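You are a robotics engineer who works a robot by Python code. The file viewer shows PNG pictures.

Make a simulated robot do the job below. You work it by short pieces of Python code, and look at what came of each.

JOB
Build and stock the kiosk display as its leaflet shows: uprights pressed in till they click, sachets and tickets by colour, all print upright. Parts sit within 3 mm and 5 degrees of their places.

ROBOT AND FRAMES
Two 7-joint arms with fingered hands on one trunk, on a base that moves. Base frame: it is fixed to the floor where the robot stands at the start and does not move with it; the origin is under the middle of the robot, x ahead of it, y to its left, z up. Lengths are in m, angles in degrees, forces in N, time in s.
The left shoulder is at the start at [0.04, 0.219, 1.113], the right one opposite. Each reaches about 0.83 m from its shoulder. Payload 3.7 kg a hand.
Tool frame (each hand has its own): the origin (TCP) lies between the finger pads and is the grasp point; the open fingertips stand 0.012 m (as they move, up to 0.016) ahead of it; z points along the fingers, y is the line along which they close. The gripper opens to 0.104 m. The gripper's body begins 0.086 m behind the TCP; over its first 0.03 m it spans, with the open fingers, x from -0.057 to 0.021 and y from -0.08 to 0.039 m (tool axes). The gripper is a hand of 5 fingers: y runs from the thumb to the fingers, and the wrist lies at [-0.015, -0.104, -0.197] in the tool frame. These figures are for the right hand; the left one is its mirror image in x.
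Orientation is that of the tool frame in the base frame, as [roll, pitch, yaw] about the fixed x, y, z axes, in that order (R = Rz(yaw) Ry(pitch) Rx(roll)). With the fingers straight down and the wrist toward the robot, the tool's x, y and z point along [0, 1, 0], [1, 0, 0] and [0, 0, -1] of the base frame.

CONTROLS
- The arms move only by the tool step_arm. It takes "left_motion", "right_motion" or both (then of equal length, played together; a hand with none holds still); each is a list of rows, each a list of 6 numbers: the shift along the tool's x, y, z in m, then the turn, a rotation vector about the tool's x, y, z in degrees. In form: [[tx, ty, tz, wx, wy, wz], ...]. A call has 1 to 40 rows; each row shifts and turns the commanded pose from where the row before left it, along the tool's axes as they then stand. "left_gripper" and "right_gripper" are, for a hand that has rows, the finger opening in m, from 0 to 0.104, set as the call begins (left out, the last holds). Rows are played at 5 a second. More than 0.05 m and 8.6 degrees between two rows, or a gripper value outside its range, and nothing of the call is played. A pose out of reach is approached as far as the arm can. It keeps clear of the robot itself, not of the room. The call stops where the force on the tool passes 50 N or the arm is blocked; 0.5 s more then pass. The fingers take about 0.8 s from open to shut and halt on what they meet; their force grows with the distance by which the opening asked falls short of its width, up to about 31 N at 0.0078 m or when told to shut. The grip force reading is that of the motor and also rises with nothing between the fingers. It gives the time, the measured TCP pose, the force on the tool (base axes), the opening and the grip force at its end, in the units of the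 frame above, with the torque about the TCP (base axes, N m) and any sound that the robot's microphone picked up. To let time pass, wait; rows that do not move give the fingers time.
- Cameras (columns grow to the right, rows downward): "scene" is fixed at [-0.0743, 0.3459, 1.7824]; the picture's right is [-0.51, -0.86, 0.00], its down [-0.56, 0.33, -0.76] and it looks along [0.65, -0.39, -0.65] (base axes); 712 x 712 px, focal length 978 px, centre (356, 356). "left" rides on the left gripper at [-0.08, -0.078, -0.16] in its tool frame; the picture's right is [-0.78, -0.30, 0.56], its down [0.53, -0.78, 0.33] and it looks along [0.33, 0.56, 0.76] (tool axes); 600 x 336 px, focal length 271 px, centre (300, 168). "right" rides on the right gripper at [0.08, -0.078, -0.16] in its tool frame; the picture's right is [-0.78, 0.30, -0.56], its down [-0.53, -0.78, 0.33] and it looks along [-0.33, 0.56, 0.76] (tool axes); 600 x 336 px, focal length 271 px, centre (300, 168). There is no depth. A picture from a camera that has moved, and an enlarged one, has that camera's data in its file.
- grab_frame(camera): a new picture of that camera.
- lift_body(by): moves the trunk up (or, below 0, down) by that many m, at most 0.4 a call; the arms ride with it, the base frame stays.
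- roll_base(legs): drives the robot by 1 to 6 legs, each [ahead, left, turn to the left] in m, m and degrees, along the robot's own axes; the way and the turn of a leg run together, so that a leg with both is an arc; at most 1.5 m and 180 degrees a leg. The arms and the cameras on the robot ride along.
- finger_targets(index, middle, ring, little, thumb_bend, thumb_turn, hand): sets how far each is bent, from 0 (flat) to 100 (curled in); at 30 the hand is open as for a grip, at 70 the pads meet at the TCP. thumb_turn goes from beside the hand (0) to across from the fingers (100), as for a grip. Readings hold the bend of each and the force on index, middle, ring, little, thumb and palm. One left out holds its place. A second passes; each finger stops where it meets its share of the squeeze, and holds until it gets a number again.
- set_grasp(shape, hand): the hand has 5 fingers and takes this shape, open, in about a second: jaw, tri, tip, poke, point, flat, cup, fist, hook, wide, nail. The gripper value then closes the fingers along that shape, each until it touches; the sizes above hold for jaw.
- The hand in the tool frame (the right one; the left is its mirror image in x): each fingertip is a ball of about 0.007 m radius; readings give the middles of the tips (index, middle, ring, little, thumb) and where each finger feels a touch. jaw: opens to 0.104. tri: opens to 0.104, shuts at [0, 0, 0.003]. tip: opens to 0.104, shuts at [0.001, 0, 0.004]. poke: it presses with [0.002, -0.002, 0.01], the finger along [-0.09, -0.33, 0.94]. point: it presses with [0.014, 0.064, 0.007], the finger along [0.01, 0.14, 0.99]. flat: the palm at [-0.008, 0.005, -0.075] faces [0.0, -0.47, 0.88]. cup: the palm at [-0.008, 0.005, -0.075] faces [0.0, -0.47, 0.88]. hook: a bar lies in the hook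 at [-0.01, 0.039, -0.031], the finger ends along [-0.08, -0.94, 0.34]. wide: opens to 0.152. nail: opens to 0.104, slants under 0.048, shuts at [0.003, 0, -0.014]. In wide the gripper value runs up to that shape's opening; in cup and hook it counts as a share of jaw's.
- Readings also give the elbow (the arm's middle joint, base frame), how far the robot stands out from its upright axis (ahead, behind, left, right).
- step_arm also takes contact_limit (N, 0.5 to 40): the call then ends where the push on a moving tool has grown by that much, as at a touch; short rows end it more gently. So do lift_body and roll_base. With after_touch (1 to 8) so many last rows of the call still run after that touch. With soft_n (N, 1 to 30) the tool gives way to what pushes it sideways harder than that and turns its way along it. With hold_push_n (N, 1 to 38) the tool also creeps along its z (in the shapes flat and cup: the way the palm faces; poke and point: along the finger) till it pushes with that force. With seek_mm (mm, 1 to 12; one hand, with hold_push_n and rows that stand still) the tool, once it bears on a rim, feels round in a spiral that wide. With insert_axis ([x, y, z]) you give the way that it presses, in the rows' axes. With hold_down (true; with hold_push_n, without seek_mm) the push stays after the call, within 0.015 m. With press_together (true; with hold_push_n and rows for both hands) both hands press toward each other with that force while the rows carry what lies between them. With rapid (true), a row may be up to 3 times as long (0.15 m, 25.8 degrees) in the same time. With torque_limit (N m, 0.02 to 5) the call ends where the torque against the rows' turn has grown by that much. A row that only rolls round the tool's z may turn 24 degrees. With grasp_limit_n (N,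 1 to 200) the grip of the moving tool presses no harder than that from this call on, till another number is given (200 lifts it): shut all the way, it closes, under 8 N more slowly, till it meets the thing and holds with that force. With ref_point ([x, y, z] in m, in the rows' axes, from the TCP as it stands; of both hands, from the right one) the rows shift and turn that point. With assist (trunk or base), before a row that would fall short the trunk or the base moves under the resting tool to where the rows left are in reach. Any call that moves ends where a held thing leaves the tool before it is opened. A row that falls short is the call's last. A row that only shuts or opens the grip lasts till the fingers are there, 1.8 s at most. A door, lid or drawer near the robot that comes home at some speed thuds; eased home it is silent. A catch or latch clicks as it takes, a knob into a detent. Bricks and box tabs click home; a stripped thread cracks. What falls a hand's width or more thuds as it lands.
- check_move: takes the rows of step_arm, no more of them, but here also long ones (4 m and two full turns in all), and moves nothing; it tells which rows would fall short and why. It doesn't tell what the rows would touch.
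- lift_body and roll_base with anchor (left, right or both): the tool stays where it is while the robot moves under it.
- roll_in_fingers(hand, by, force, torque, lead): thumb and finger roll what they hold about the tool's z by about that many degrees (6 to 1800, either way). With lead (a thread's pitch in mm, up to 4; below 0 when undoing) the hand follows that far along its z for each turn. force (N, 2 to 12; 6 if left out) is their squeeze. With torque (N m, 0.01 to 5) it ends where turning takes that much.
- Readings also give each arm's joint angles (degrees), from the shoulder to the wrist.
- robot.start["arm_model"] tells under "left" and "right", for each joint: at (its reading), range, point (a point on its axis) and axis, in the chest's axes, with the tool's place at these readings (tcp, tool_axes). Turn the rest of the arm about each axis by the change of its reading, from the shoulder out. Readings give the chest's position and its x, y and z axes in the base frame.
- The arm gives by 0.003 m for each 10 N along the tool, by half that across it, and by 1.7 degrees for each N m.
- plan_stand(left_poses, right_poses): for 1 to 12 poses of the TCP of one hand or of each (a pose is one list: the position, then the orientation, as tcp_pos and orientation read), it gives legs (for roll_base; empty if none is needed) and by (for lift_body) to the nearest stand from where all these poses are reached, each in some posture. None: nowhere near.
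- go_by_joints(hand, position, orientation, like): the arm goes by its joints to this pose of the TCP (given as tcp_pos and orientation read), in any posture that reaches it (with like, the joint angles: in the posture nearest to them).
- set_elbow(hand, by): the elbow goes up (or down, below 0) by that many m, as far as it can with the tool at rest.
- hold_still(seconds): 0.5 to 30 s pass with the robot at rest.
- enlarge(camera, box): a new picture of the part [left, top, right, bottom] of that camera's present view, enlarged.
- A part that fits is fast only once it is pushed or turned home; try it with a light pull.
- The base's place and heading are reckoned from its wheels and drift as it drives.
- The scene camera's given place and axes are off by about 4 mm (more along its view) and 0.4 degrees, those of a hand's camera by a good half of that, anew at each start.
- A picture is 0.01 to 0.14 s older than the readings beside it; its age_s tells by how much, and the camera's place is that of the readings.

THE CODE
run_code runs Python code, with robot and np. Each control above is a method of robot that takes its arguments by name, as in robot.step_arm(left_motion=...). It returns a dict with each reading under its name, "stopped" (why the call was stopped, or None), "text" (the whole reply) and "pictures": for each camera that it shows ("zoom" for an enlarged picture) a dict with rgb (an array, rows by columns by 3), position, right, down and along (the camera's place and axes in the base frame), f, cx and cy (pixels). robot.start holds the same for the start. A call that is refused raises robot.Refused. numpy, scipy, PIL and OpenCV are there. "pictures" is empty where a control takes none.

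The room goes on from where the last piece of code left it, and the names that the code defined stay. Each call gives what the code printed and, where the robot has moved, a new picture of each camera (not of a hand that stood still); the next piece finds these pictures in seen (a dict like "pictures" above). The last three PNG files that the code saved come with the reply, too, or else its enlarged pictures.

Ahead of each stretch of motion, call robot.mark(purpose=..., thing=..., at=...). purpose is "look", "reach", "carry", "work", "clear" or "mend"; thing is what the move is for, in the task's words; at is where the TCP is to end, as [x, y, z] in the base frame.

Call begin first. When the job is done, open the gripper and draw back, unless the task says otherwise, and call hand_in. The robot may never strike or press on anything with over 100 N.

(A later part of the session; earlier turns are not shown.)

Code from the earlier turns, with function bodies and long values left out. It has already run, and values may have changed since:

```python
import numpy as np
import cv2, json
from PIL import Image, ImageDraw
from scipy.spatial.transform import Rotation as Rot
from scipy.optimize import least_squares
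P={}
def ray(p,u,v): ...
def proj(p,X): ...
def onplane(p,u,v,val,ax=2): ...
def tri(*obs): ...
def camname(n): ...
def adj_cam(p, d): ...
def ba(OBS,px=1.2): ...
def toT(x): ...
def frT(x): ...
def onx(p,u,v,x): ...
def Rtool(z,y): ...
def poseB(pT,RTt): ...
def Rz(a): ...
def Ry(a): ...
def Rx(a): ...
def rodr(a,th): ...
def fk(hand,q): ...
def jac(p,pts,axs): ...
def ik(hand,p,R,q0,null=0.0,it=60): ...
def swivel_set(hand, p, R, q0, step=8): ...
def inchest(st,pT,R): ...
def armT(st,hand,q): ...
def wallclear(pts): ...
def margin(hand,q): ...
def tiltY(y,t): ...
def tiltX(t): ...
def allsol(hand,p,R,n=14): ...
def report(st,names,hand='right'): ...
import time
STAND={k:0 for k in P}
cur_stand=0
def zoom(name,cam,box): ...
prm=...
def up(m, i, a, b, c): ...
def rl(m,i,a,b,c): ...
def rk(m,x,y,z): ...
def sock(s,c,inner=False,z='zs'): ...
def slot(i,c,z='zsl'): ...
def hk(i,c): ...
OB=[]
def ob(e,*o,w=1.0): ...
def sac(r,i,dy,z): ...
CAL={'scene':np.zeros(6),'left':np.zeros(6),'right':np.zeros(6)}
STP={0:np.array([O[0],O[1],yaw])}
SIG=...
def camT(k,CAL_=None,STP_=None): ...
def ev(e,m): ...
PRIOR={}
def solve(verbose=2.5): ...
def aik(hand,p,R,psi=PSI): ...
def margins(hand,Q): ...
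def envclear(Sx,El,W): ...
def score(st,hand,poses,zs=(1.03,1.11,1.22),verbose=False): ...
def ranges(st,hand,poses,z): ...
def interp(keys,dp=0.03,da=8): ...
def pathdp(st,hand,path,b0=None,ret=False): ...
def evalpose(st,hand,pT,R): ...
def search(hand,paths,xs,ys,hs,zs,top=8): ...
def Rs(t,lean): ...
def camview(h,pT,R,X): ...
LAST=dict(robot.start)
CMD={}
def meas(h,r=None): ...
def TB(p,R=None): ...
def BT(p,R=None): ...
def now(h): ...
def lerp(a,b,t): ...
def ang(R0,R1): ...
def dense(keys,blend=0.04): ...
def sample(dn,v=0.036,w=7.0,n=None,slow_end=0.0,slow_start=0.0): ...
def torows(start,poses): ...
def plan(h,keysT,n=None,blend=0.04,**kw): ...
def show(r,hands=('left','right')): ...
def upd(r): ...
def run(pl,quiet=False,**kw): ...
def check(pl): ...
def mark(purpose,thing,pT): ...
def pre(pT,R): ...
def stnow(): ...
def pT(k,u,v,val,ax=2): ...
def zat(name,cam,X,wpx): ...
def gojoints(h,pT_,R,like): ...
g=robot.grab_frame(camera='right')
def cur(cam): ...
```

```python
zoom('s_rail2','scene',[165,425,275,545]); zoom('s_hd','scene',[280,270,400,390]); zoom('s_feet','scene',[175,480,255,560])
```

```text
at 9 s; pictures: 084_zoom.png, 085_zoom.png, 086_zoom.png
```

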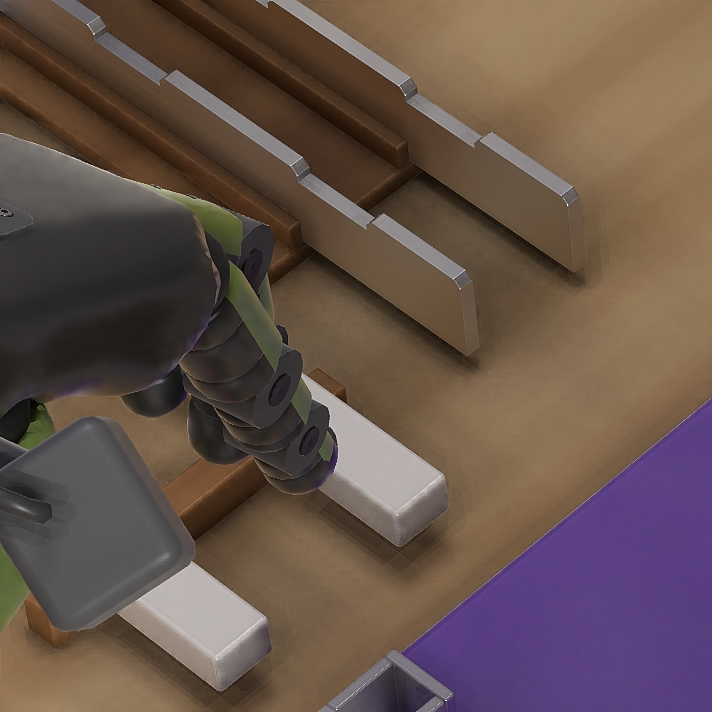

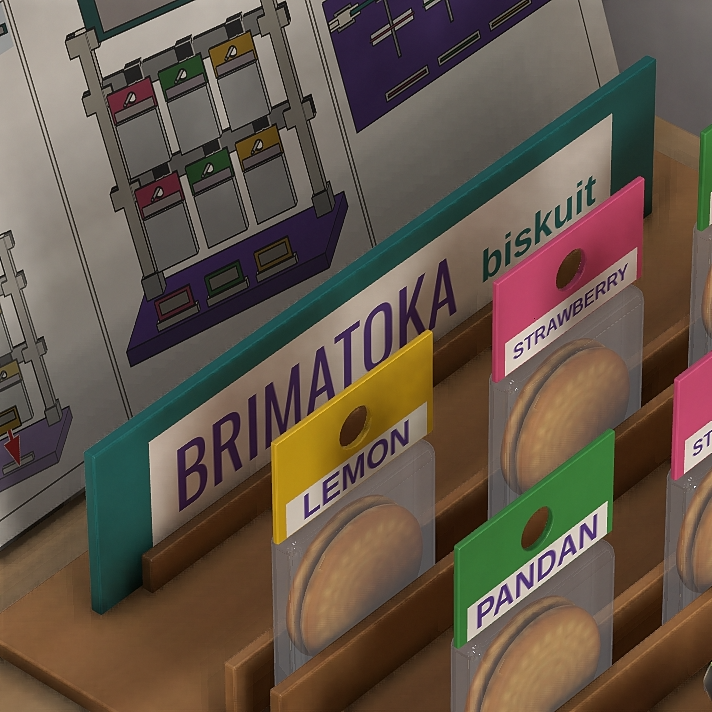

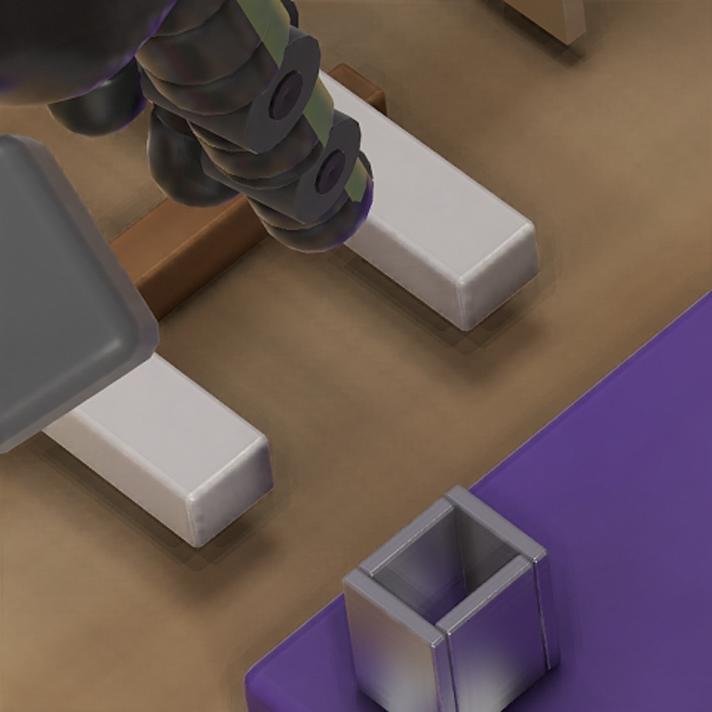

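```python
from scipy.sparse import lil_matrix
SHOT={}
def shot(k):
    c=camname(k)
    return ('scene',) if c=='scene' else (c,)+tuple(np.round(P[k]['position'],4))
SSIG=np.array([.0009]*3+[np.radians(.15)]*3)
def camT(k,CAL_=None,STP_=None,SH_=None):
    CAL_=CAL_ or CAL; STP_=STP_ or STP; SH_=SHOT if SH_ is None else SH_
    c=camname(k); q=adj_cam(P[k],CAL_[c]+SH_.get(shot(k),0)); s=STP_[0 if c=='scene' else STAND[k]]; R=Rz(s[2])
    q['position']=(q['position']-[s[0],s[1],0])@R
    for a in ('right','down','along'): q[a]=q[a]@R
    return q
def solve(verbose=3.0,nfev=25):
    keys=list(prm); cams=list(CAL); sts=list(STP); used=sorted(set(o[1] for o in OB)); p0=dict(prm)
    shots=sorted(set(shot(k) for k in used)-{('scene',)}); exprs=sorted(set(o[0] for o in OB)); ei={e:i for i,e in enumerate(exprs)}
    nk=len(keys); idx={k:[i for i,o in enumerate(OB) if o[1]==k] for k in used}
    EI=np.array([ei[o[0]] for o in OB]); UV=np.array([o[2:4] for o in OB],float); Wt=np.array([o[4] for o in OB])[:,None]
    cache={}
    def unpack(x):
        m=dict(zip(keys,x[:nk])); i=nk
        C={c:x[i+6*j:i+6*j+6]/1000 for j,c in enumerate(cams)}; i+=18
        S={s:x[i+3*j:i+3*j+3]*[.001,.001,1] for j,s in enumerate(sts)}; i+=3*len(sts)
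        return m,C,S,{s:x[i+6*j:i+6*j+6]/1000 for j,s in enumerate(shots)}
    def res(x,raw=False):
        m,C,S,H=unpack(x); kb=x[:nk].tobytes(); cb=x[nk:].tobytes()
        if kb not in cache: cache[kb]=np.array([ev(e,m) for e in exprs])
        if cb not in cache: cache[cb]={k:camT(k,C,S,H) for k in used}
        E=cache[kb][EI]; r=np.zeros((len(OB),2))
        for k in used: r[idx[k]]=proj(cache[cb][k],E[idx[k]])
        r-=UV
        if raw: return r
        r=r*Wt; a=np.abs(r)+1e-9; r=r*np.sqrt(2*(np.sqrt(1+(a/1.5)**2)-1))*1.5/a
        return np.concatenate([r.ravel()]+[C[c]/SIG[c] for c in cams]+[H[s]/SSIG for s in shots]+[np.array([(m[k]-PRIOR.get(k,(p0[k],30))[0])/PRIOR.get(k,(0,30))[1] for k in keys])])
    x0=np.r_[[prm[k] for k in keys],np.concatenate([CAL[c]*1000 for c in cams]),np.concatenate([STP[s]*[1000,1000,1] for s in sts]),np.concatenate([SHOT.get(s,np.zeros(6))*1000 for s in shots])]
    s=least_squares(res,x0,method='lm',max_nfev=nfev*len(x0),ftol=1e-6)
    m,C,S,H=unpack(s.x); prm.update(m); CAL.update(C); STP.update(S); SHOT.update(H)
    rr=res(s.x,True); print('rms',np.sqrt(np.mean(np.square(rr))))
    cov=np.linalg.inv(s.jac.T@s.jac); sd=np.sqrt(np.diag(cov)); print('sd zb',sd[keys.index('zb')].round(2),'sd stand',sd[nk+18:nk+18+3*len(sts)].round(2))
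    for o,r in zip(OB,rr):
        if np.abs(r).max()*o[4]>verbose: print('  ',o[:4],np.round(r,1))
    for c in CAL: print(c,CAL[c][:3]*1000,np.degrees(CAL[c][3:]))
    for h in H: print(h[0],(H[h][:3]*1000).round(1),np.degrees(H[h][3:]).round(2))
    print(STP); print({k:round(float(v),1) for k,v in prm.items()})
prm.update(RLo=115,rh=24,hdh=50)
for c,uv in {'BL':(322,241),'BR':(308,153),'FR':(380,126),'FL':(395,214)}.items(): ob(sock(1,c),('l2_sL',*uv))
ob(sock(1,'FL',z='zb'),('l2_sL',444,245))
ob('up(m,1,0,uw,0)',('l2_sL',220,296),('s_rail2',217,657),('s_feet',192,496));ob('up(m,1,0,-uw,0)',('l2_sL',212,241),('s_rail2',267,617),('s_feet',266,437));ob('up(m,1,0,uw,ut)',('l2_sL',243,308),('s_rail2',221,692),('s_feet',198,548))
ob('up(m,2,0,uw,0)',('l2_sL',196,110),('s_rail2',397,513),('s_feet',461,279));ob('up(m,2,0,-uw,0)',('l2_sL',190,57),('s_rail2',444,475),('s_feet',533,223));ob('up(m,2,0,uw,ut)',('l2_sL',218,121),('s_rail2',401,547),('s_feet',467,332))
for c,uv in {'BL':(198,222),'BR':(194,184),'FR':(234,159),'FL':(240,196)}.items(): ob(sock(-1,c),('l2_sR',*uv))
ob(sock(-1,'FL',z='zb'),('l2_sR',274,238));ob(sock(-1,'BL',z='zb'),('l2_sR',233,262))
for c,uv in {'BR':(455,133),'FR':(477,119),'BL':(489,243),'FL':(513,230)}.items(): ob(slot(3,c),('l2_sR',*uv))
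for c,uv in {'BR':(247,19),'FR':(271,6),'BL':(288,154),'FL':(314,141)}.items(): ob(slot(2,c),('l2_sl',*uv))
for c,uv in {'BR':(300,189),'FR':(327,177)}.items(): ob(slot(1,c),('l2_sl',*uv))
ob('[bx0,-by,zb]',('l2_sR',481,51),w=.4); ob('[bx1,by,zb]',('l2_sL',329,324),w=.4)
ob(sac(1,0,'sw','sz-32'),('l2_sR',47,106),w=.2); ob('rk(m,tx,ty+tw,tz)',('l2_sR',202,71),w=.4)
ob('rl(m,1,-RLo,rt,rh)',('s_rail2',470,357));ob('rl(m,2,-RLo,rt,rh)',('s_rail2',574,274));ob('rl(m,1,-RLo,0,2)',('s_rail2',466,284));ob('rl(m,2,-RLo,0,2)',('s_rail2',572,201));ob('rl(m,1,-RL,0,0)',('s_rail2',460,273));ob('rl(m,2,-RL,0,0)',('s_rail2',566,190))
ob('rl(m,1,-slp-nw,0,0)',('s_rail2',380,217),('r1_up',378,263));ob('rl(m,2,-slp-nw,0,0)',('s_rail2',487,136),('r1_up',476,254));ob('rl(m,1,-slp+nw,0,0)',('s_rail2',298,161),('r1_up',380,189));ob('rl(m,2,-slp+nw,0,0)',('s_rail2',407,82),('r1_up',477,179))
ob('rl(m,1,-nw,0,0)',('s_rail2',173,73),('r1_up',383,77));ob('rl(m,2,-nw,0,0)',('r1_up',479,67))
ob('up(m,1,p1,pw,0)',('r1_up',78,147));ob('up(m,1,p1,-pw,0)',('r1_up',178,136));ob('up(m,2,p1,pw,0)',('r1_up',215,132));ob('up(m,2,p1,-pw,0)',('r1_up',316,121));ob('up(m,2,p1-ph,-pw,0)',('r1_up',315,173));ob('up(m,1,p1-ph,pw,0)',('r1_up',74,197))
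for i,cs in {4:[(102,95),(182,90),(187,125),(105,131)],5:[(273,86),(357,82),(362,119),(277,124)],6:[(451,78),(537,74),(543,110),(456,114)]}.items():
    for c,uv in zip(['BL','BR','FR','FL'],cs): ob(hk(i,c),('r1_hk',*uv),w=.6)
ob('rk(m,pegx,hy-5*hp,pegz)',('r1_hk',499,332),w=.5)
ob('rk(m,hdx,hdy+hdw,hdz)',('s_hd',89,450),w=.6);ob('rk(m,hdx,hdy-hdw,hdz)',('s_hd',650,57),w=.6);ob('rk(m,hdx,hdy+hdw,hdz-hdh)',('s_hd',97,611),w=.6)
t=time.time(); solve(); print(time.time()-t)
```

```text
rms 1.1529072561900389
sd zb 1.75 sd stand [1.25 1.08 0.13]
   ('[-1*sox,1*sy+1*soy,zs]', 's_sockL', 349, 598) [-2.6  3.7]
   ('up(m,1,0,uw,0)', 'l_up_foot', 318, 300) [3.  1.1]
   ('up(m,1,0,-uw,0)', 'l_up_foot', 354, 262) [-0.7  3.3]
   ('up(m,1,p1,pw,0)', 's_uph', 482, 645) [ 0.  -3.7]
   ('rl(m,2,-RL,0,0)', 'sb', 198, 141) [-3.2 -1.3]
   ('up(m,2,0,uw,0)', 'l2_sL', 196, 110) [-1.1 -3.7]
   ('up(m,2,0,uw,0)', 's_feet', 461, 279) [-0.8  3.7]
scene [-1.6619 -0.5952 -6.3562] [ 0.0662 -0.0097 -0.2695]
left [ 1.0724 -0.0385  1.8495] [-0.0454 -0.0446  0.0218]
right [-0.5411 -0.3884  0.3902] [-0.2679  0.0629  0.1377]
left [ 0.4 -0.1  0.5] [-0.01 -0.01  0.  ]
left [-0.2  0.1 -0.2] [-0.02 -0.01  0.01]
right [ 0.3 -0.1  0.3] [-0.06  0.04  0.12]
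right [-0.5  0.  -0.2] [-0.06 -0.01 -0.06]
{0: array([ 0.7173, -0.0292, 18.5547])}
{'bx0': -103.9, 'bx1': 23.6, 'by': 143.8, 'zb': 780.7, 'sy': 124.1, 'sox': 9.3, 'soy': 11.0, 'zs': 805.4, 'six': 6.6, 'siy': 8.2, 'slx': -92.0, 'slp': 72.0, 'slhx': 4.3, 'slhy': 28.6, 'zsl': 789.7, 'u1x': 50.6, 'u1y': 121.9, 'u1a': 0.1, 'u2x': 50.6, 'u2y': 68.0, 'u2a': 0.1, 'L': 301.2, 'uw': 7.6, 'zu': 784.1, 'ut': 11.3, 'pw': 19.7, 'p1': 126.6, 'p2': 236.1, 'ph': 20.5, 'r1x': 200.0, 'r1y': 20.1, 'r1a': 0.2, 'r2x': 200.0, 'r2y': -14.7, 'r2a': 0.2, 'RL': 113.2, 'zr': 792.0, 'rt': 2.1, 'nw': 14.0, 'ka': -0.0, 'hx': -55.1, 'hy': -203.1, 'hp': 45.0, 'hz': 801.7, 'hw': 10.8, 'hd': 4.9, 'pegx': -119.6, 'pegz': 789.7, 'tx': 1.0, 'ty': -231.0, 'tp': 85.3, 'tw': 25.0, 'tz': 797.7, 'sx1': 60.3, 'sx2': 120.5, 'say': -230.4, 'sw': 29.4, 'sz': 860.6, 'shz': 847.0, 'hdx': 185.8, 'hdy': -315.9, 'hdw': 114.7, 'hdz': 821.3, 'RLo': 115.2, 'rh': 25.6, 'hdh': 54.9}
5.9953272342681885
at 9 s; pictures: none, as the robot has not moved
```

```python
PRIOR.update(sy=(124,.05),slp=(72,.03),hp=(45,.03),tp=(85,.1),r1x=(200,.1),r2x=(200,.1),slx=(-92,.1),u1y=(122,.2),u2y=(68,.2))
import io,contextlib
with contextlib.redirect_stdout(io.StringIO()) as f: solve()
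print([l for l in f.getvalue().split('\n') if not l.startswith('  ')][:5],STP,prm['zb'],prm['zu'])
mark('reach','upright',[0.15,0.075,0.95])
r=upd(robot.roll_base(legs=[[0.196,0.090,-13.4]]))
STP[1]=STP[0].copy(); cur_stand=1
for h in ('left','right'): CMD[h]=meas(h)
show(r); print(stnow(),LAST['robot x, y, heading'],LAST['stands out'])
```

```text
['rms 1.1550141369008053', 'sd zb 1.3 sd stand [1.1  1.05 0.13]', 'scene [-1.489  -0.8988 -6.0911] [ 0.0491 -0.0189 -0.2503]', 'left [ 1.0693 -0.0414  1.769 ] [-0.0496 -0.0514  0.0397]', 'right [-0.7331 -0.2157  0.5203] [-0.2464  0.0545  0.1522]'] {0: array([ 0.7171, -0.029 , 18.5327])} 780.9014294169924 784.346449322497
t 11.2 stopped: None
left T [150.9  81.  950.6] err [0. 0. 0.] [0. 0. 0.] F [ 0.  -0.5  0.4] w 0.1038 g 0.0 ff [0.1, 0.0, 0.1, 0.1, 0.0, 0.0]
   q [75.0, 34.0, -55.0, 70.7, 85.7, -77.0, -28.0] elbow [0.008 0.421 1.059]
right T [ -16.1 -228.7  980. ] err [0. 0. 0.] [0. 0. 0.] F [-0.3  0.7  0. ] w 0.1037 g 0.1 ff [0.0, 0.0, 0.0, 0.1, 0.1, 0.0]
   q [80.3, 28.4, -51.6, 49.8, -96.0, 88.1, -146.1] elbow [-0.363 -0.221  1.081]
(np.float64(-0.44858583345642067), np.float64(0.25131570248383006), np.float64(-31.512690138998078), np.float64(1.1151999999999997)) [0.2064, 0.0671, -13.1] [0.707, 0.37, 0.461, 0.43]
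at 11 s; pictures: scene, right, left
```

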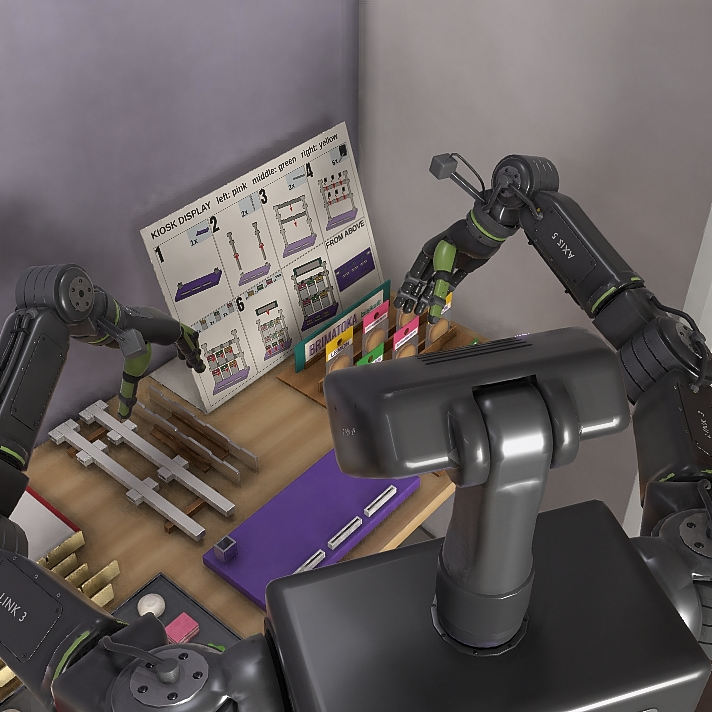

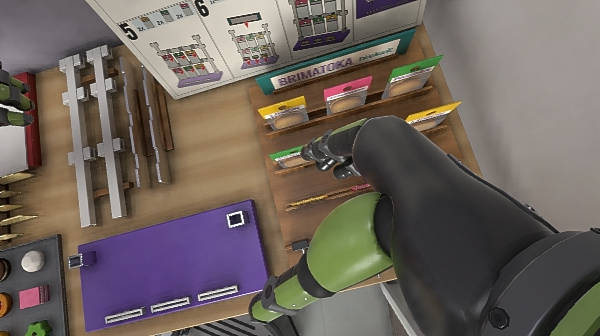

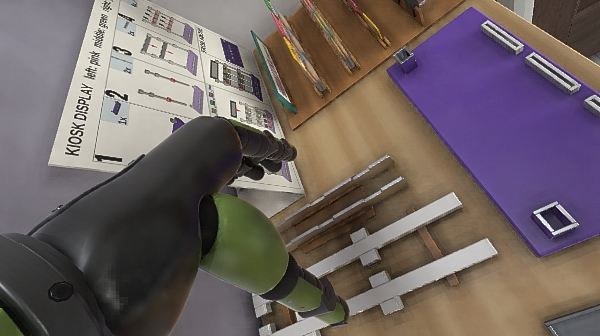

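```python
zoom('l3_sL','left',[450,170,600,254]); zoom('l3_sR','left',[385,10,535,94]); zoom('l3_up','left',[320,225,470,309])
```

```text
at 11 s; pictures: 089_zoom.png, 090_zoom.png, 091_zoom.png
```

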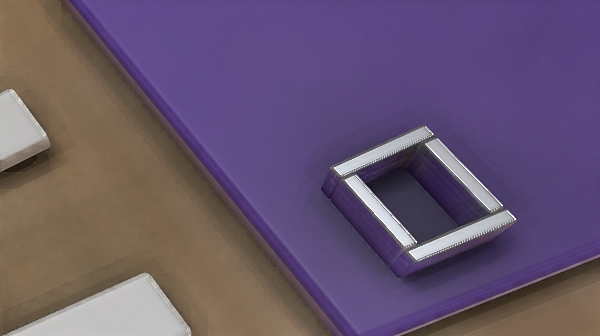

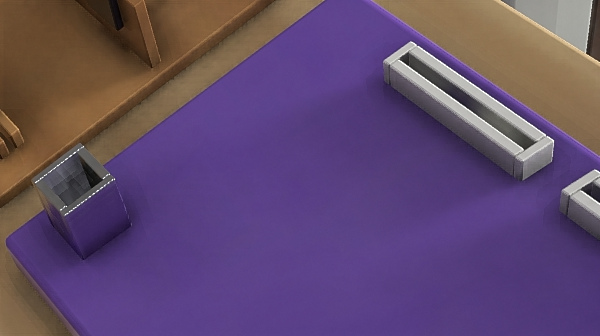

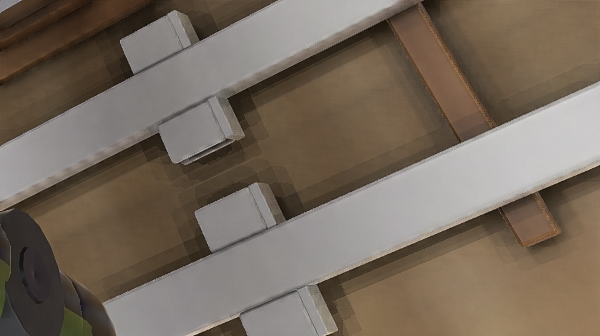

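```python
zoom('r3_sL','right',[50,205,170,272]); zoom('r3_sR','right',[180,195,280,251]); zoom('r3_sl','right',[100,270,250,336])
```

```text
at 11 s; pictures: 092_zoom.png, 093_zoom.png, 094_zoom.png
```

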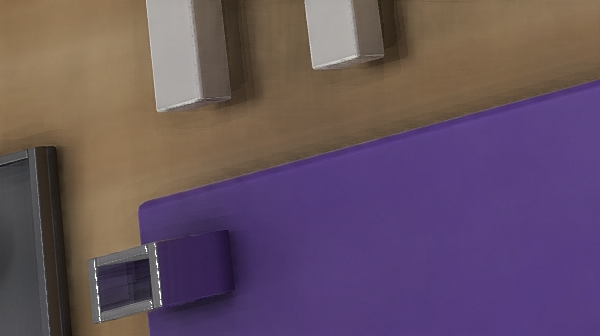

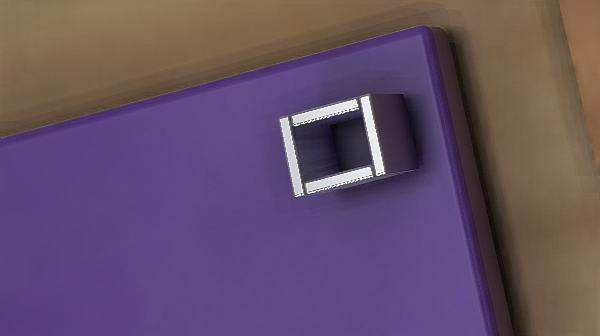

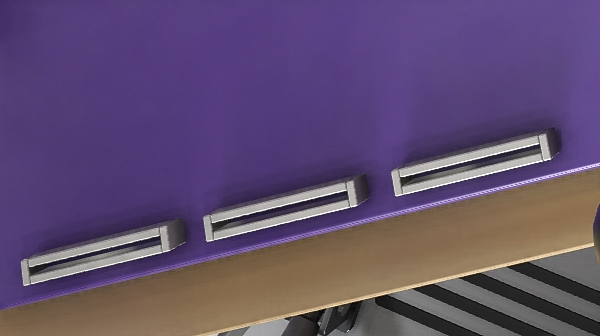

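```python
for c,uv in {'BR':(331,167),'FR':(427,125),'FL':(517,219),'BL':(416,263)}.items(): ob(sock(1,c),('l3_sL',*uv))
for c,uv in {'BR':(356,175),'FR':(424,144),'FL':(489,212),'BL':(418,244)}.items(): ob(sock(1,c,1),('l3_sL',*uv))
ob(sock(1,'BR',z='zb'),('l3_sL',320,189));ob(sock(1,'BL',z='zb'),('l3_sL',400,279))
ob('up(m,2,0,-uw,0)',('l3_sL',13,88));ob('up(m,2,0,uw,0)',('l3_sL',47,135));ob('up(m,1,0,-uw,0)',('l3_sL',147,272));ob('up(m,1,0,uw,0)',('l3_sL',192,331))
for c,uv in {'BR':(32,180),'FR':(80,143),'FL':(115,180),'BL':(65,217)}.items(): ob(sock(-1,c),('l3_sR',*uv))
ob(sock(-1,'FL',z='zb'),('l3_sR',132,225));ob(sock(-1,'BL',z='zb'),('l3_sR',85,261))
for c,uv in {'BR':(383,61),'FR':(412,41),'FL':(554,141),'BL':(523,161)}.items(): ob(slot(3,c),('l3_sR',*uv))
ob(slot(3,'BL','zb'),('l3_sR',522,182));ob(slot(2,'BR'),('l3_sR',560,190))
ob('up(m,2,p1,-pw,0)',('l3_up',119,41));ob('up(m,2,p1,pw,0)',('l3_up',174,164));ob('up(m,1,p1,-pw,0)',('l3_up',194,212));ob('up(m,1,p1-ph,-pw,0)',('l3_up',249,186));ob('up(m,2,p1-ph,pw,0)',('l3_up',226,139))
for c,uv in {'BL':(88,259),'BR':(156,242),'FR':(162,307),'FL':(93,324)}.items(): ob(sock(1,c),('r3_sL',*uv))
ob(sock(1,'BR',z='zb'),('r3_sL',229,229));ob(sock(1,'FR',z='zb'),('r3_sL',235,290))
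ob('up(m,1,0,uw,0)',('r3_sL',156,112));ob('up(m,1,0,-uw,0)',('r3_sL',203,99));ob('up(m,1,0,-uw,ut)',('r3_sL',232,98));ob('up(m,2,0,uw,0)',('r3_sL',312,70));ob('up(m,2,0,-uw,0)',('r3_sL',361,57));ob('up(m,2,0,-uw,ut)',('r3_sL',385,57))
for c,uv in {'BL':(278,118),'BR':(370,93),'FR':(387,173),'FL':(294,198)}.items(): ob(sock(-1,c),('r3_sR',*uv))
for c,uv in {'BL':(293,126),'BR':(360,108),'FR':(371,166),'FL':(304,184)}.items(): ob(sock(-1,c,1),('r3_sR',*uv))
ob(sock(-1,'BR',z='zb'),('r3_sR',404,93));ob(sock(-1,'FR',z='zb'),('r3_sR',419,168))
for i,cs in {1:[(21,260),(23,287),(168,222),(171,250)],2:[(203,216),(206,242),(353,177),(358,205)],3:[(391,170),(396,197),(545,132),(552,159)]}.items():
    for c,uv in zip(['BL','FL','BR','FR'],cs): ob(slot(i,c),('r3_sl',*uv))
solve()
for h in ('left','right'): print(now(h))
```

```text
rms 1.2061709021393938
sd zb 1.25 sd stand [1.06 1.03 0.13 1.27 1.13 0.15]
   ('[-1*sox,1*sy+1*soy,zs]', 's_sockL', 349, 598) [-3.2  4.1]
   ('[slx+-1*slhx,1*slp+1*slhy,zsl]', 's_slots', 54, 624) [-1.   3.6]
   ('up(m,1,0,uw,0)', 'l_up_foot', 318, 300) [3.  1.4]
   ('up(m,1,0,-uw,0)', 'l_up_foot', 354, 262) [-0.6  3.4]
   ('up(m,1,p1,pw,0)', 's_uph', 482, 645) [-0.5 -4. ]
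   ('rl(m,2,-RL,0,0)', 'sb', 198, 141) [-3.2 -1.3]
   ('up(m,2,0,uw,0)', 'l2_sL', 196, 110) [-1.1 -3.6]
   ('up(m,2,0,uw,0)', 's_feet', 461, 279) [-0.7  4. ]
   ('up(m,1,p1-ph,-pw,0)', 'l3_up', 249, 186) [ 6.2 -2. ]
   ('up(m,2,p1-ph,pw,0)', 'l3_up', 226, 139) [ 6.  -4.4]
   ('up(m,2,0,-uw,0)', 'r3_sL', 361, 57) [-3.6 -0.3]
   ('[slx+1*slhx,1*slp+-1*slhy,zsl]', 'r3_sl', 168, 222) [-1.8  3. ]
scene [-1.2412 -0.366  -6.1749] [ 0.0746 -0.0335 -0.224 ]
left [1.186  0.4524 1.9854] [ 0.048  -0.1017  0.0159]
right [-0.7475 -0.1057  0.1982] [-0.2533  0.0444  0.1497]
left [ 0.3 -0.2  0.4] [-0.05  0.02  0.04]
left [-0.3  0.  -0.3] [-0.07  0.01  0.02]
left [0.2 0.2 0.3] [ 0.14 -0.07 -0.06]
right [ 0.3 -0.2  0.5] [-0.04  0.05  0.14]
right [-0.5  0.3  0. ] [ 0.01 -0.02 -0.06]
right [ 0.  -0.  -0.5] [-0.09 -0.01 -0.01]
{0: array([ 0.7172, -0.0289, 18.5298]), 1: array([ 0.7214, -0.025 , 18.9516])}
{'bx0': -103.9, 'bx1': 23.6, 'by': 143.8, 'zb': 781.1, 'sy': 124.0, 'sox': 9.3, 'soy': 11.1, 'zs': 805.7, 'six': 6.6, 'siy': 8.1, 'slx': -91.9, 'slp': 72.0, 'slhx': 4.4, 'slhy': 28.7, 'zsl': 789.9, 'u1x': 50.5, 'u1y': 121.9, 'u1a': 0.1, 'u2x': 50.5, 'u2y': 68.1, 'u2a': 0.1, 'L': 301.3, 'uw': 7.7, 'zu': 784.7, 'ut': 11.3, 'pw': 19.7, 'p1': 126.9, 'p2': 236.0, 'ph': 20.0, 'r1x': 200.0, 'r1y': 20.1, 'r1a': 0.2, 'r2x': 200.0, 'r2y': -14.7, 'r2a': 0.2, 'RL': 113.3, 'zr': 792.4, 'rt': 2.1, 'nw': 14.0, 'ka': -0.0, 'hx': -55.0, 'hy': -203.0, 'hp': 45.0, 'hz': 801.9, 'hw': 10.8, 'hd': 4.9, 'pegx': -119.5, 'pegz': 789.9, 'tx': 0.9, 'ty': -230.8, 'tp': 85.0, 'tw': 25.0, 'tz': 798.2, 'sx1': 60.0, 'sx2': 120.2, 'say': -230.1, 'sw': 29.4, 'sz': 861.1, 'shz': 847.5, 'hdx': 185.6, 'hdy': -315.5, 'hdw': 114.6, 'hdz': 821.8, 'RLo': 115.2, 'rh': 25.6, 'hdh': 54.8}
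(array([0.1461, 0.0774, 0.9506]), array([[ 1.    ,  0.0008, -0.0017],
       [ 0.0008, -1.    ,  0.0017],
       [-0.0017, -0.0017, -1.    ]]))
(array([-0.0232, -0.231 ,  0.98  ]), array([[ 0.6335,  0.7728, -0.038 ],
       [ 0.5814, -0.443 ,  0.6824],
       [ 0.5105, -0.4544, -0.73  ]]))
at 11 s; pictures: none, as the robot has not moved
```

```python
RD=tiltY([0,-1,0],0)
pl=plan('left',[([0.2,0.068,0.86],RD),([0.2,0.068,0.808],RD)],slow_end=0.04)
if check({'left':pl}):
    mark('reach','upright',[0.2,0.068,0.785])
    r=run({'left':pl},left_gripper=0.032)
    print(LAST['left_fingertips'],LAST['left_bend'])
zat('l4_a','left',[0.19,0.068,0.79],150)
```

```text
{'left': 7} every row is in reach
t 13.0 stopped: None
left T [199.9  66.  809.3] err [-0.1 -2.   1.3] [ 0.1   0.1  -0.05] F [-0.5 -0.2  0.4] w 0.0326 g 0.0 ff [0.0, 0.1, 0.1, 0.1, 0.0, 0.0]
   q [67.5, 22.9, -53.8, 41.9, 84.7, -66.4, -52.0] elbow [-0.01   0.363  1.014]
[[-0.0053, 0.0216, 0.0041], [0.011, 0.0232, 0.0037], [0.0274, 0.0242, 0.0008], [0.0422, 0.026, -0.0121], [0.0001, -0.0227, 0.0025]] [59.0, 58.0, 58.0, 58.0, 57.0, 100.0]
at 13 s; pictures: scene, left, 098_zoom.png
```

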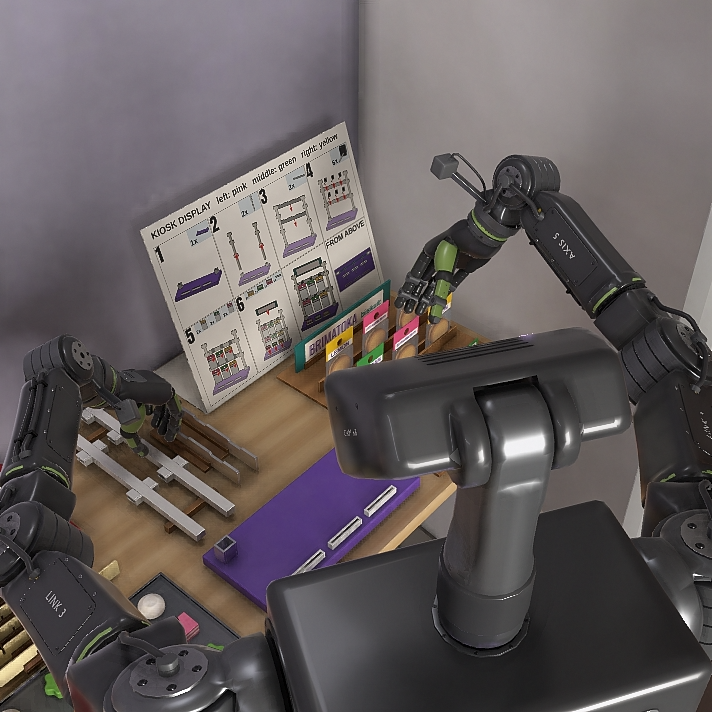

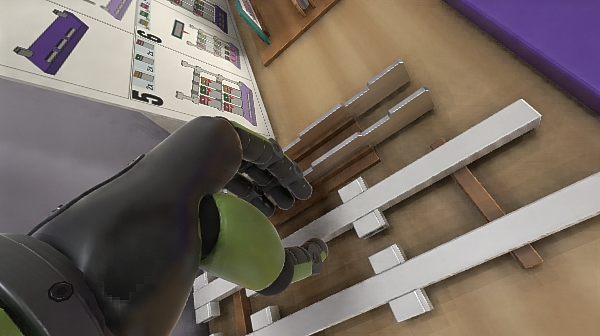

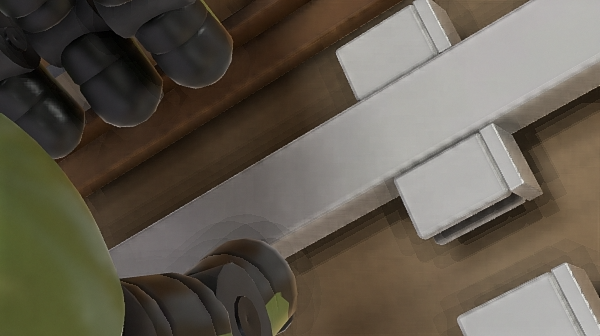

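```python
HE={'left':[],'right':[]}   # samples of the camera's given pose in the tool frame
def he_add(h,r):
    if h in r['pictures']:
        p,R=meas(h,r); pc=r['pictures'][h]; B=np.stack([pc['right'],pc['down'],pc['along']],1)
        c=(np.array(pc['position'])-p)@R; B=R.T@B
        if h=='right': M=np.diag([-1,1,1.]); c=M@c; B=M@B@np.diag([-1,1,1.])
        HE['left'].append((c,B))
for h in ('left','right'): he_add(h,robot.start)
he_add('left',r)
HE['left']+=[(np.array([-0.0793,-0.0762,-0.16]),np.array([[-0.7785,0.5315,0.3339],[-0.2926,-0.7779,0.556],[0.5553,0.3351,0.7611]])),(np.array([-0.0813,-0.0766,-0.1589]),np.array([[-0.7749,0.5363,0.3344],[-0.2967,-0.7759,0.5566],[0.5579,0.3322,0.7605]])),(np.array([-0.0823,-0.0778,-0.1602]),np.array([[-0.7757,0.5348,0.335],[-0.295,-0.7766,0.5567],[0.5579,0.333,0.7602]]))]
def he_nom(h):
    c=np.mean([x[0] for x in HE['left']],0); U,_,Vt=np.linalg.svd(np.mean([x[1] for x in HE['left']],0)); B=U@Vt
    if h=='right': M=np.diag([-1,1,1.]); c=M@c; B=M@B@M
    return c,B
print([x[0] for x in HE['left']],he_nom('left'))
def camTool(k):
    """the picture's camera in its hand's tool frame"""
    h=camname(k); c,B=he_nom(h); q=dict(P[k]); q['position']=c; q['right'],q['down'],q['along']=B.T
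    return adj_cam(q,CAL[h])
def tool_from_cam(k):
    a=camT(k); b=camTool(k); A=np.stack([a['right'],a['down'],a['along']],1); B=np.stack([b['right'],b['down'],b['along']],1)
    R=A@B.T; return a['position']-R@b['position'],R
def boxE(lo,hi,T=None):
    C=np.array([[x,y_,z] for x in (lo[0],hi[0]) for y_ in (lo[1],hi[1]) for z in (lo[2],hi[2])],float)/1000
    if T is not None: C=C@T[1].T+T[0]
    return [(C[i],C[j]) for i in range(8) for j in range(i+1,8) if bin(i^j).count('1')==1]
def uprightE(T):
    # part frame: z from foot to head, y across the pockets, x thickness
    m=prm; E=boxE([-6,-8,0],[6,8,m['L']],T)
    for top in (m['p1'],m['p2'],m['L']):
        for s in (1,-1): E+=boxE([-6,s*8,top-22],[6,s*20,top],T)
    return E
def baseE():
    m=prm; E=boxE([m['bx0'],-m['by'],m['zb']-16],[m['bx1'],m['by'],m['zb']])
    for s in (1,-1): E+=boxE([-m['sox'],s*124-m['soy'],m['zb']],[m['sox'],s*124+m['soy'],m['zs']])+boxE([-m['six'],s*124-m['siy'],m['zs']],[m['six'],s*124+m['siy'],m['zs']])
    for i in (-1,0,1): E+=boxE([m['slx']-m['slhx'],i*72-m['slhy'],m['zb']],[m['slx']+m['slhx'],i*72+m['slhy'],m['zsl']])
    return E
def lying(i): return (np.array([prm['u%dx'%i],prm['u%dy'%i],prm['zu']-5.8])/1000,Rz(prm['u%da'%i])@Ry(90))
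def overlay(k,E=(),tips=None,pts=(),name=None,cam=None,col=(255,255,0)):
    im=Image.fromarray(P[k]['rgb']).convert('RGB'); S=3; big=im.resize((im.width*S,im.height*S),Image.BICUBIC); d=ImageDraw.Draw(big); c=cam or camT(k)
    for a,b in E:
        if min((a-c['position'])@c['along'],(b-c['position'])@c['along'])<0.02: continue
        d.line([tuple(proj(c,a)*S),tuple(proj(c,b)*S)],fill=col,width=2)
    for x in pts:
        u,v=proj(c,x)*S; d.ellipse([u-6,v-6,u+6,v+6],outline=(255,0,0),width=3)
    if tips is not None:
        ct=camTool(k)
        for t_ in np.array(tips):
            dv=t_-ct['position']; n=dv/np.linalg.norm(dv); e1=np.cross(n,[1,0,0]); e1/=np.linalg.norm(e1); e2=np.cross(n,e1)
            d.line([tuple(proj(ct,t_+0.007*(np.cos(a)*e1+np.sin(a)*e2))*S) for a in np.linspace(0,6.2832,30)],fill=(0,255,255),width=2)
    big.resize(im.size,Image.LANCZOS).save(name or 'ov_%s.png'%k)
overlay('l4_a',uprightE(lying(2))+uprightE(lying(1)),LAST['left_fingertips'])
print(tool_from_cam('l4_a')[0],now('left')[0])
```

```text
[array([-0.0826, -0.0782, -0.1597]), array([-0.0807, -0.0766, -0.1601]), array([-0.0793, -0.0762, -0.16  ]), array([-0.0813, -0.0766, -0.1589]), array([-0.0823, -0.0778, -0.1602])] (array([-0.0812, -0.0771, -0.1598]), array([[-0.7763,  0.5342,  0.3345],
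       [-0.2951, -0.777 ,  0.5561],
       [ 0.557 ,  0.333 ,  0.7609]]))
[0.2006 0.0663 0.8084] [0.1999 0.066  0.8093]
at 13 s; pictures: ov_l4_a.png
```

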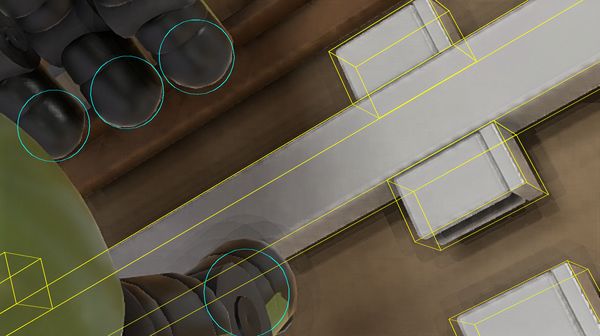

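```python
def setact(h,pT_,R): CMD[h]=TB(pT_,R)
def est(h,k=None):
    """actual tool pose: mean of the reading and the camera's place"""
    k=k or cur(h); return lerp(now(h),tool_from_cam(k),0.5)
def hold(h,n): return [CMD[h]]*n
setact('left',*est('left','l4_a'))
pl=plan('left',[([0.2,0.0681,0.7815],RD)],v=0.012)
r=run({'left':pl},contact_limit=8)
if not r['stopped']:
    r=run({'left':hold('left',1)},left_gripper=0.0)
    print(LAST['left_fingertips'],LAST['left_bend']); print([k for k in r if k not in robot.start])
zat('l5_a','left',[0.19,0.068,0.785],150); zat('l5_f','left',[0.07,0.068,0.78],120)
```

```text
t 14.5 stopped: None
left T [201.6  68.7 779.1] err [ 1.6  0.6 -2.4] [0.1  0.1  0.05] F [ 0.7  0.3 -0.7] w 0.0325 g 0.0 ff [0.0, 0.1, 0.1, 0.1, 0.1, 0.0]
   q [65.5, 21.6, -53.0, 38.2, 84.8, -64.3, -55.8] elbow [-0.015  0.357  1.004]
t 16.3 stopped: None
left T [200.9  68.8 780.8] err [ 0.9  0.7 -0.7] [-0.2  -0.4  -0.05] F [-0.9 -1.3  0.1] w 0.0092 g 31.0 ff [15.6, 8.0, 2.6, 0.0, 25.8, 0.0]
   q [65.2, 21.8, -52.9, 38.8, 84.8, -63.9, -55.8] elbow [-0.013  0.36   1.001]
left_touch [[-0.0052, 0.0075, 0.0038], [0.0102, 0.006, 0.0034], [0.027, 0.0042, -0.0001], None, [0.0001, -0.0085, 0.0017]]
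[[-0.004, 0.0123, 0.0042], [0.0104, 0.0108, 0.0049], [0.0282, 0.0095, 0.0], [0.0429, 0.0086, -0.0125], [-0.0024, -0.0128, 0.0022]] [66.0, 68.0, 69.0, 70.0, 64.0, 100.0]
['left_mean force', 'left_touch', 'right_mean force', "left joints allow a turn about the tool's z of"]
at 17 s; pictures: scene, left, 103_zoom.png, 105_zoom.png
```

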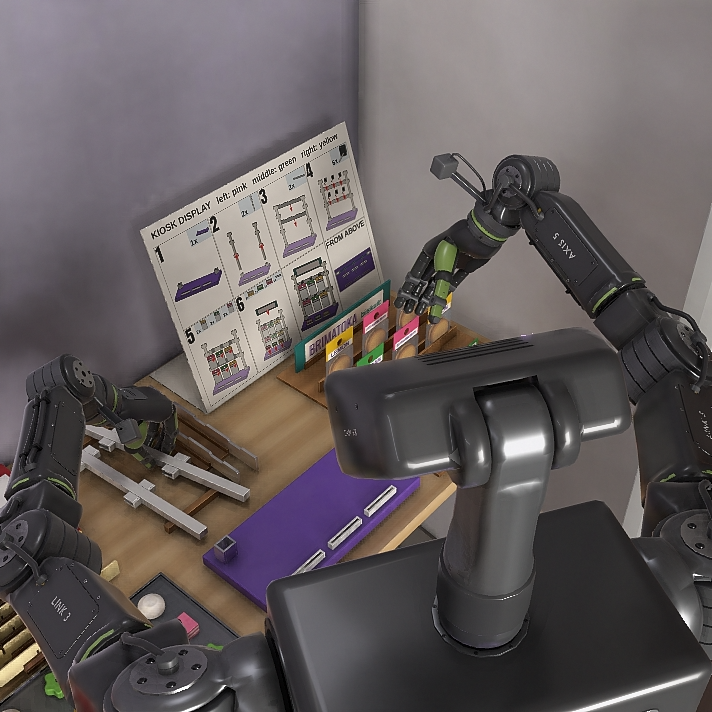

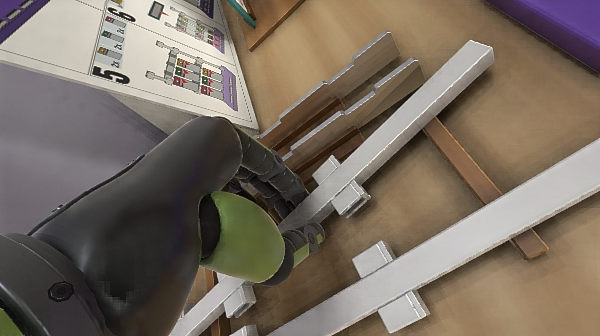

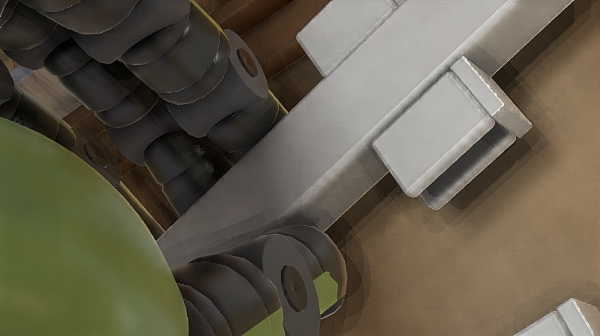

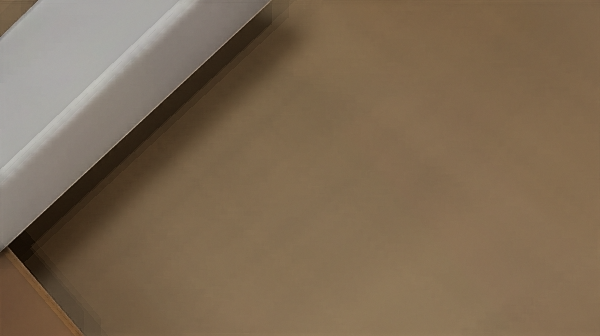

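```python
zoom('l5_f','left',[420,25,520,81]); zoom('s5_up','scene',[70,400,270,600]); zoom('r5_up','right',[45,120,225,235])
```

```text
at 17 s; pictures: 107_zoom.png, 108_zoom.png, 109_zoom.png
```

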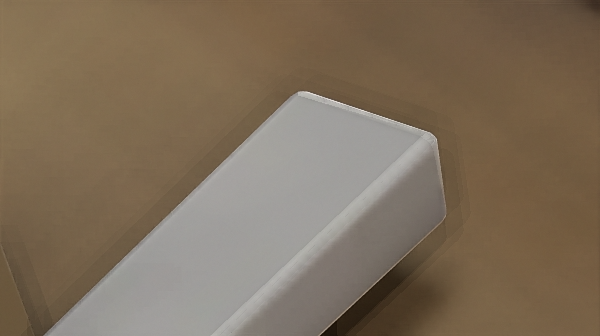

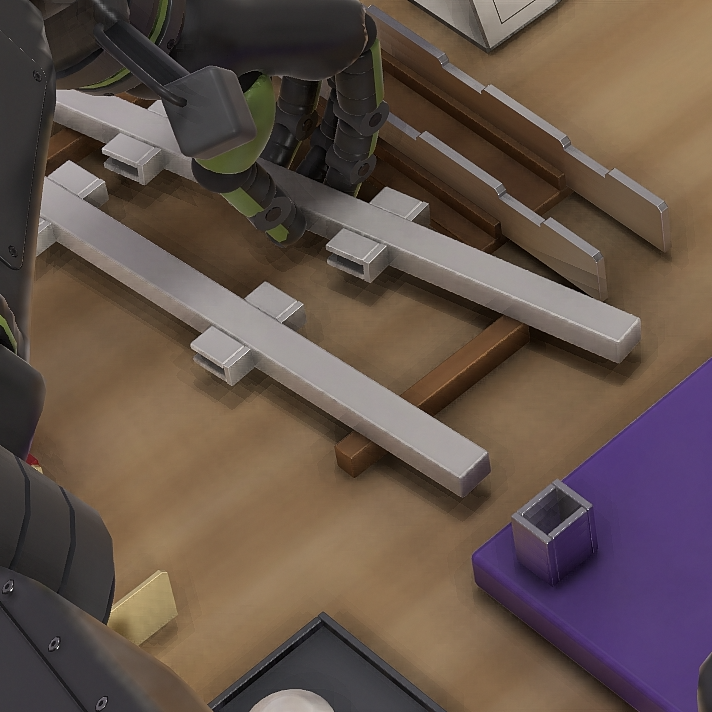

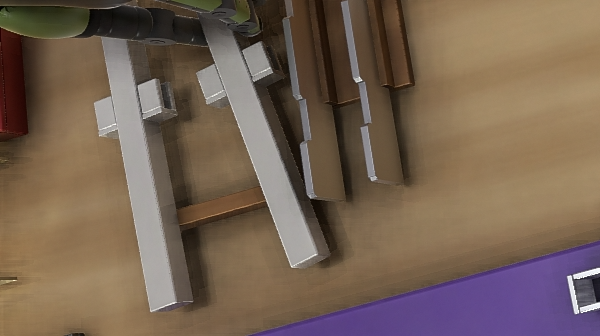

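```python
def fitpose(obs,T0,lm=(),prior=(0.02,10),verbose=True,keep=True):
    """obs: (picture, part point mm, u, v); lm: (picture, model expr or T point mm, u, v). Shots get their own small error."""
    ks=sorted(set(o[0] for o in list(obs)+list(lm))); shots=sorted(set(shot(k) for k in ks)-{('scene',)})
    LMx=[(k,ev(e,prm) if isinstance(e,str) else np.array(e,float)/1000,u,v) for k,e,u,v in lm]
    ps=np.broadcast_to(np.array(prior[0],float),3); pa=np.radians(np.broadcast_to(np.array(prior[1],float),3))
    def un(x): return (T0[0]+x[:3]/1000,Rot.from_rotvec(x[3:6]/1000).as_matrix()@T0[1]),{s:x[6+6*j:12+6*j]/1000 for j,s in enumerate(shots)}
    def res(x,raw=False):
        T,H=un(x); Q={k:camT(k,SH_=H) for k in ks}
        r=[proj(Q[k],T[0]+T[1]@(np.array(pt,float)/1000))-[u,v] for k,pt,u,v in obs]+[proj(Q[k],X_)-[u,v] for k,X_,u,v in LMx]
        if raw: return r
        return np.concatenate([np.concatenate(r)/1.5,x[:3]/1000/ps,x[3:6]/1000/pa]+[H[s]/SSIG for s in shots])
    s=least_squares(res,np.zeros(6+6*len(shots)),method='lm'); T,H=un(s.x)
    if keep: SHOT.update(H)
    rr=res(s.x,True); sd=np.sqrt(np.diag(np.linalg.inv(s.jac.T@s.jac)))
    if verbose:
        print('fit p',np.round(T[0]*1000,1),'rms %.1f'%np.sqrt(np.mean(np.square(rr))),'sd',sd[:3].round(2),np.degrees(sd[3:6]/1000).round(2))
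        for o,e in zip(list(obs)+list(lm),rr):
            if np.abs(e).max()>4: print('   ',o,np.round(e,1))
    return T
def eul(R): return np.round(Rot.from_matrix(R).as_euler('xyz',degrees=True),2)
def rel(A,B): return (A[1].T@(B[0]-A[0]),A[1].T@B[1])
def mul(A,B): return (A[0]+A[1]@B[0],A[1]@B[1])
def inv(A): return (-A[1].T@A[0],A[1].T)
a,b,c_=5.7,7.7,19.7; p1,p2,L=prm['p1'],prm['p2'],prm['L']
o2=[('l5_f',(-a,-b,0),299,90),('l5_f',(-a,b,0),436,134),('l5_f',(a,b,0),447,217),('l5_a',(-a,c_,p1),410,198),('l5_a',(a,c_,p1),436,211),('l5_a',(-a,-c_,p1),296,37),('l5_a',(-a,8,p1),371,146),('l5_a',(-a,-8,p1),325,78),
('s5_up',(-a,b,0),615,342),('s5_up',(-a,-b,0),640,319),('s5_up',(a,b,0),618,365),('s5_up',(-a,c_,p1),327,246),('s5_up',(-a,-c_,p1),388,186),('s5_up',(-a,c_,p2),102,149),
('r5_up',(-a,b,0),292,268),('r5_up',(-a,-b,0),319,254),('r5_up',(a,-b,0),331,254),('r5_up',(-a,c_,p1),195,71),('r5_up',(-a,-c_,p1),261,42)]
U2=fitpose(o2,lying(2),keep=True); print(eul(U2[1]@Ry(-90)))
o1=[('s5_up',(-a,b,0),461,476),('s5_up',(-a,-b,0),488,452),('s5_up',(a,b,0),464,499),('s5_up',(-a,c_,p1),191,346),('s5_up',(-a,-c_,p1),267,281),('s5_up',(-a,-c_,p2),71,159)]
U1=fitpose(o1,lying(1),prior=([.02,.02,.0002],[.1,.1,10])); print(eul(U1[1]@Ry(-90)))
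tl=tool_from_cam('l5_a'); print(tl[0],now('left')[0]); G=rel(tl,U2); print(G[0],eul(G[1]@rel((0,RD),lying(2))[1].T) if 0 else G[1])
overlay('l5_a',uprightE(U2),LAST['left_fingertips'])
```

```text
fit p [ 54.6  35.3 778.5] rms 1.7 sd [0.5  0.43 0.67] [0.49 0.2  0.15]
    ('l5_a', (5.7, 19.7, np.float64(126.86359974348544)), 436, 211) [5.7 2.8]
[ 4.75 -0.16 12.9 ]
fit p [ 50.4 117.5 778.9] rms 1.3 sd [0.34 0.34 0.2 ] [0.1  0.09 0.16]
[-0.01  0.    4.82]
[0.2026 0.0692 0.7796] [0.2009 0.0688 0.7808]
[-0.1479  0.0343  0.0004] [[-0.0212 -0.2253  0.9741]
 [-0.0826 -0.9705 -0.2263]
 [ 0.9964 -0.0853  0.0019]]
at 17 s; pictures: ov_l5_a.png
```

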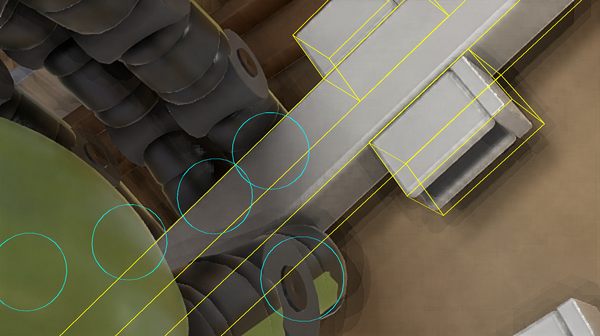

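```python
r=upd(robot.hold_still(seconds=1.0)); show(r,['left']); print(LAST['left_fingertips'],LAST['left_bend'],r.get('left_mean force'),LAST['left_ft_torque'])
zoom('l6_f','left',[420,25,520,81])
```

```text
t 17.5 stopped: None
left T [200.9  68.7 780.8] err [ 0.9  0.6 -0.7] [-0.2  -0.3  -0.05] F [-0.9  0.5  0.8] w 0.0086 g 30.8 ff [19.4, 7.1, 3.3, 0.0, 29.5, 0.1]
   q [65.2, 21.8, -52.9, 38.8, 84.8, -63.9, -55.7] elbow [-0.017  0.356  1.003]
left_touch [[-0.0082, 0.0088, 0.0035], [0.009, 0.0058, 0.0026], [0.0272, 0.0026, -0.0009], None, [-0.0019, -0.0084, 0.0027]]
[[-0.0074, 0.0116, 0.0047], [0.0095, 0.0092, 0.0032], [0.0275, 0.0086, -0.0006], [0.0429, 0.0086, -0.0125], [-0.0025, -0.0124, 0.0018]] [65.0, 68.0, 70.0, 70.0, 64.0, 100.0] [0.14, -0.26, 0.31] [0.0, 0.05, 0.0]
at 18 s; pictures: scene, 111_zoom.png
```

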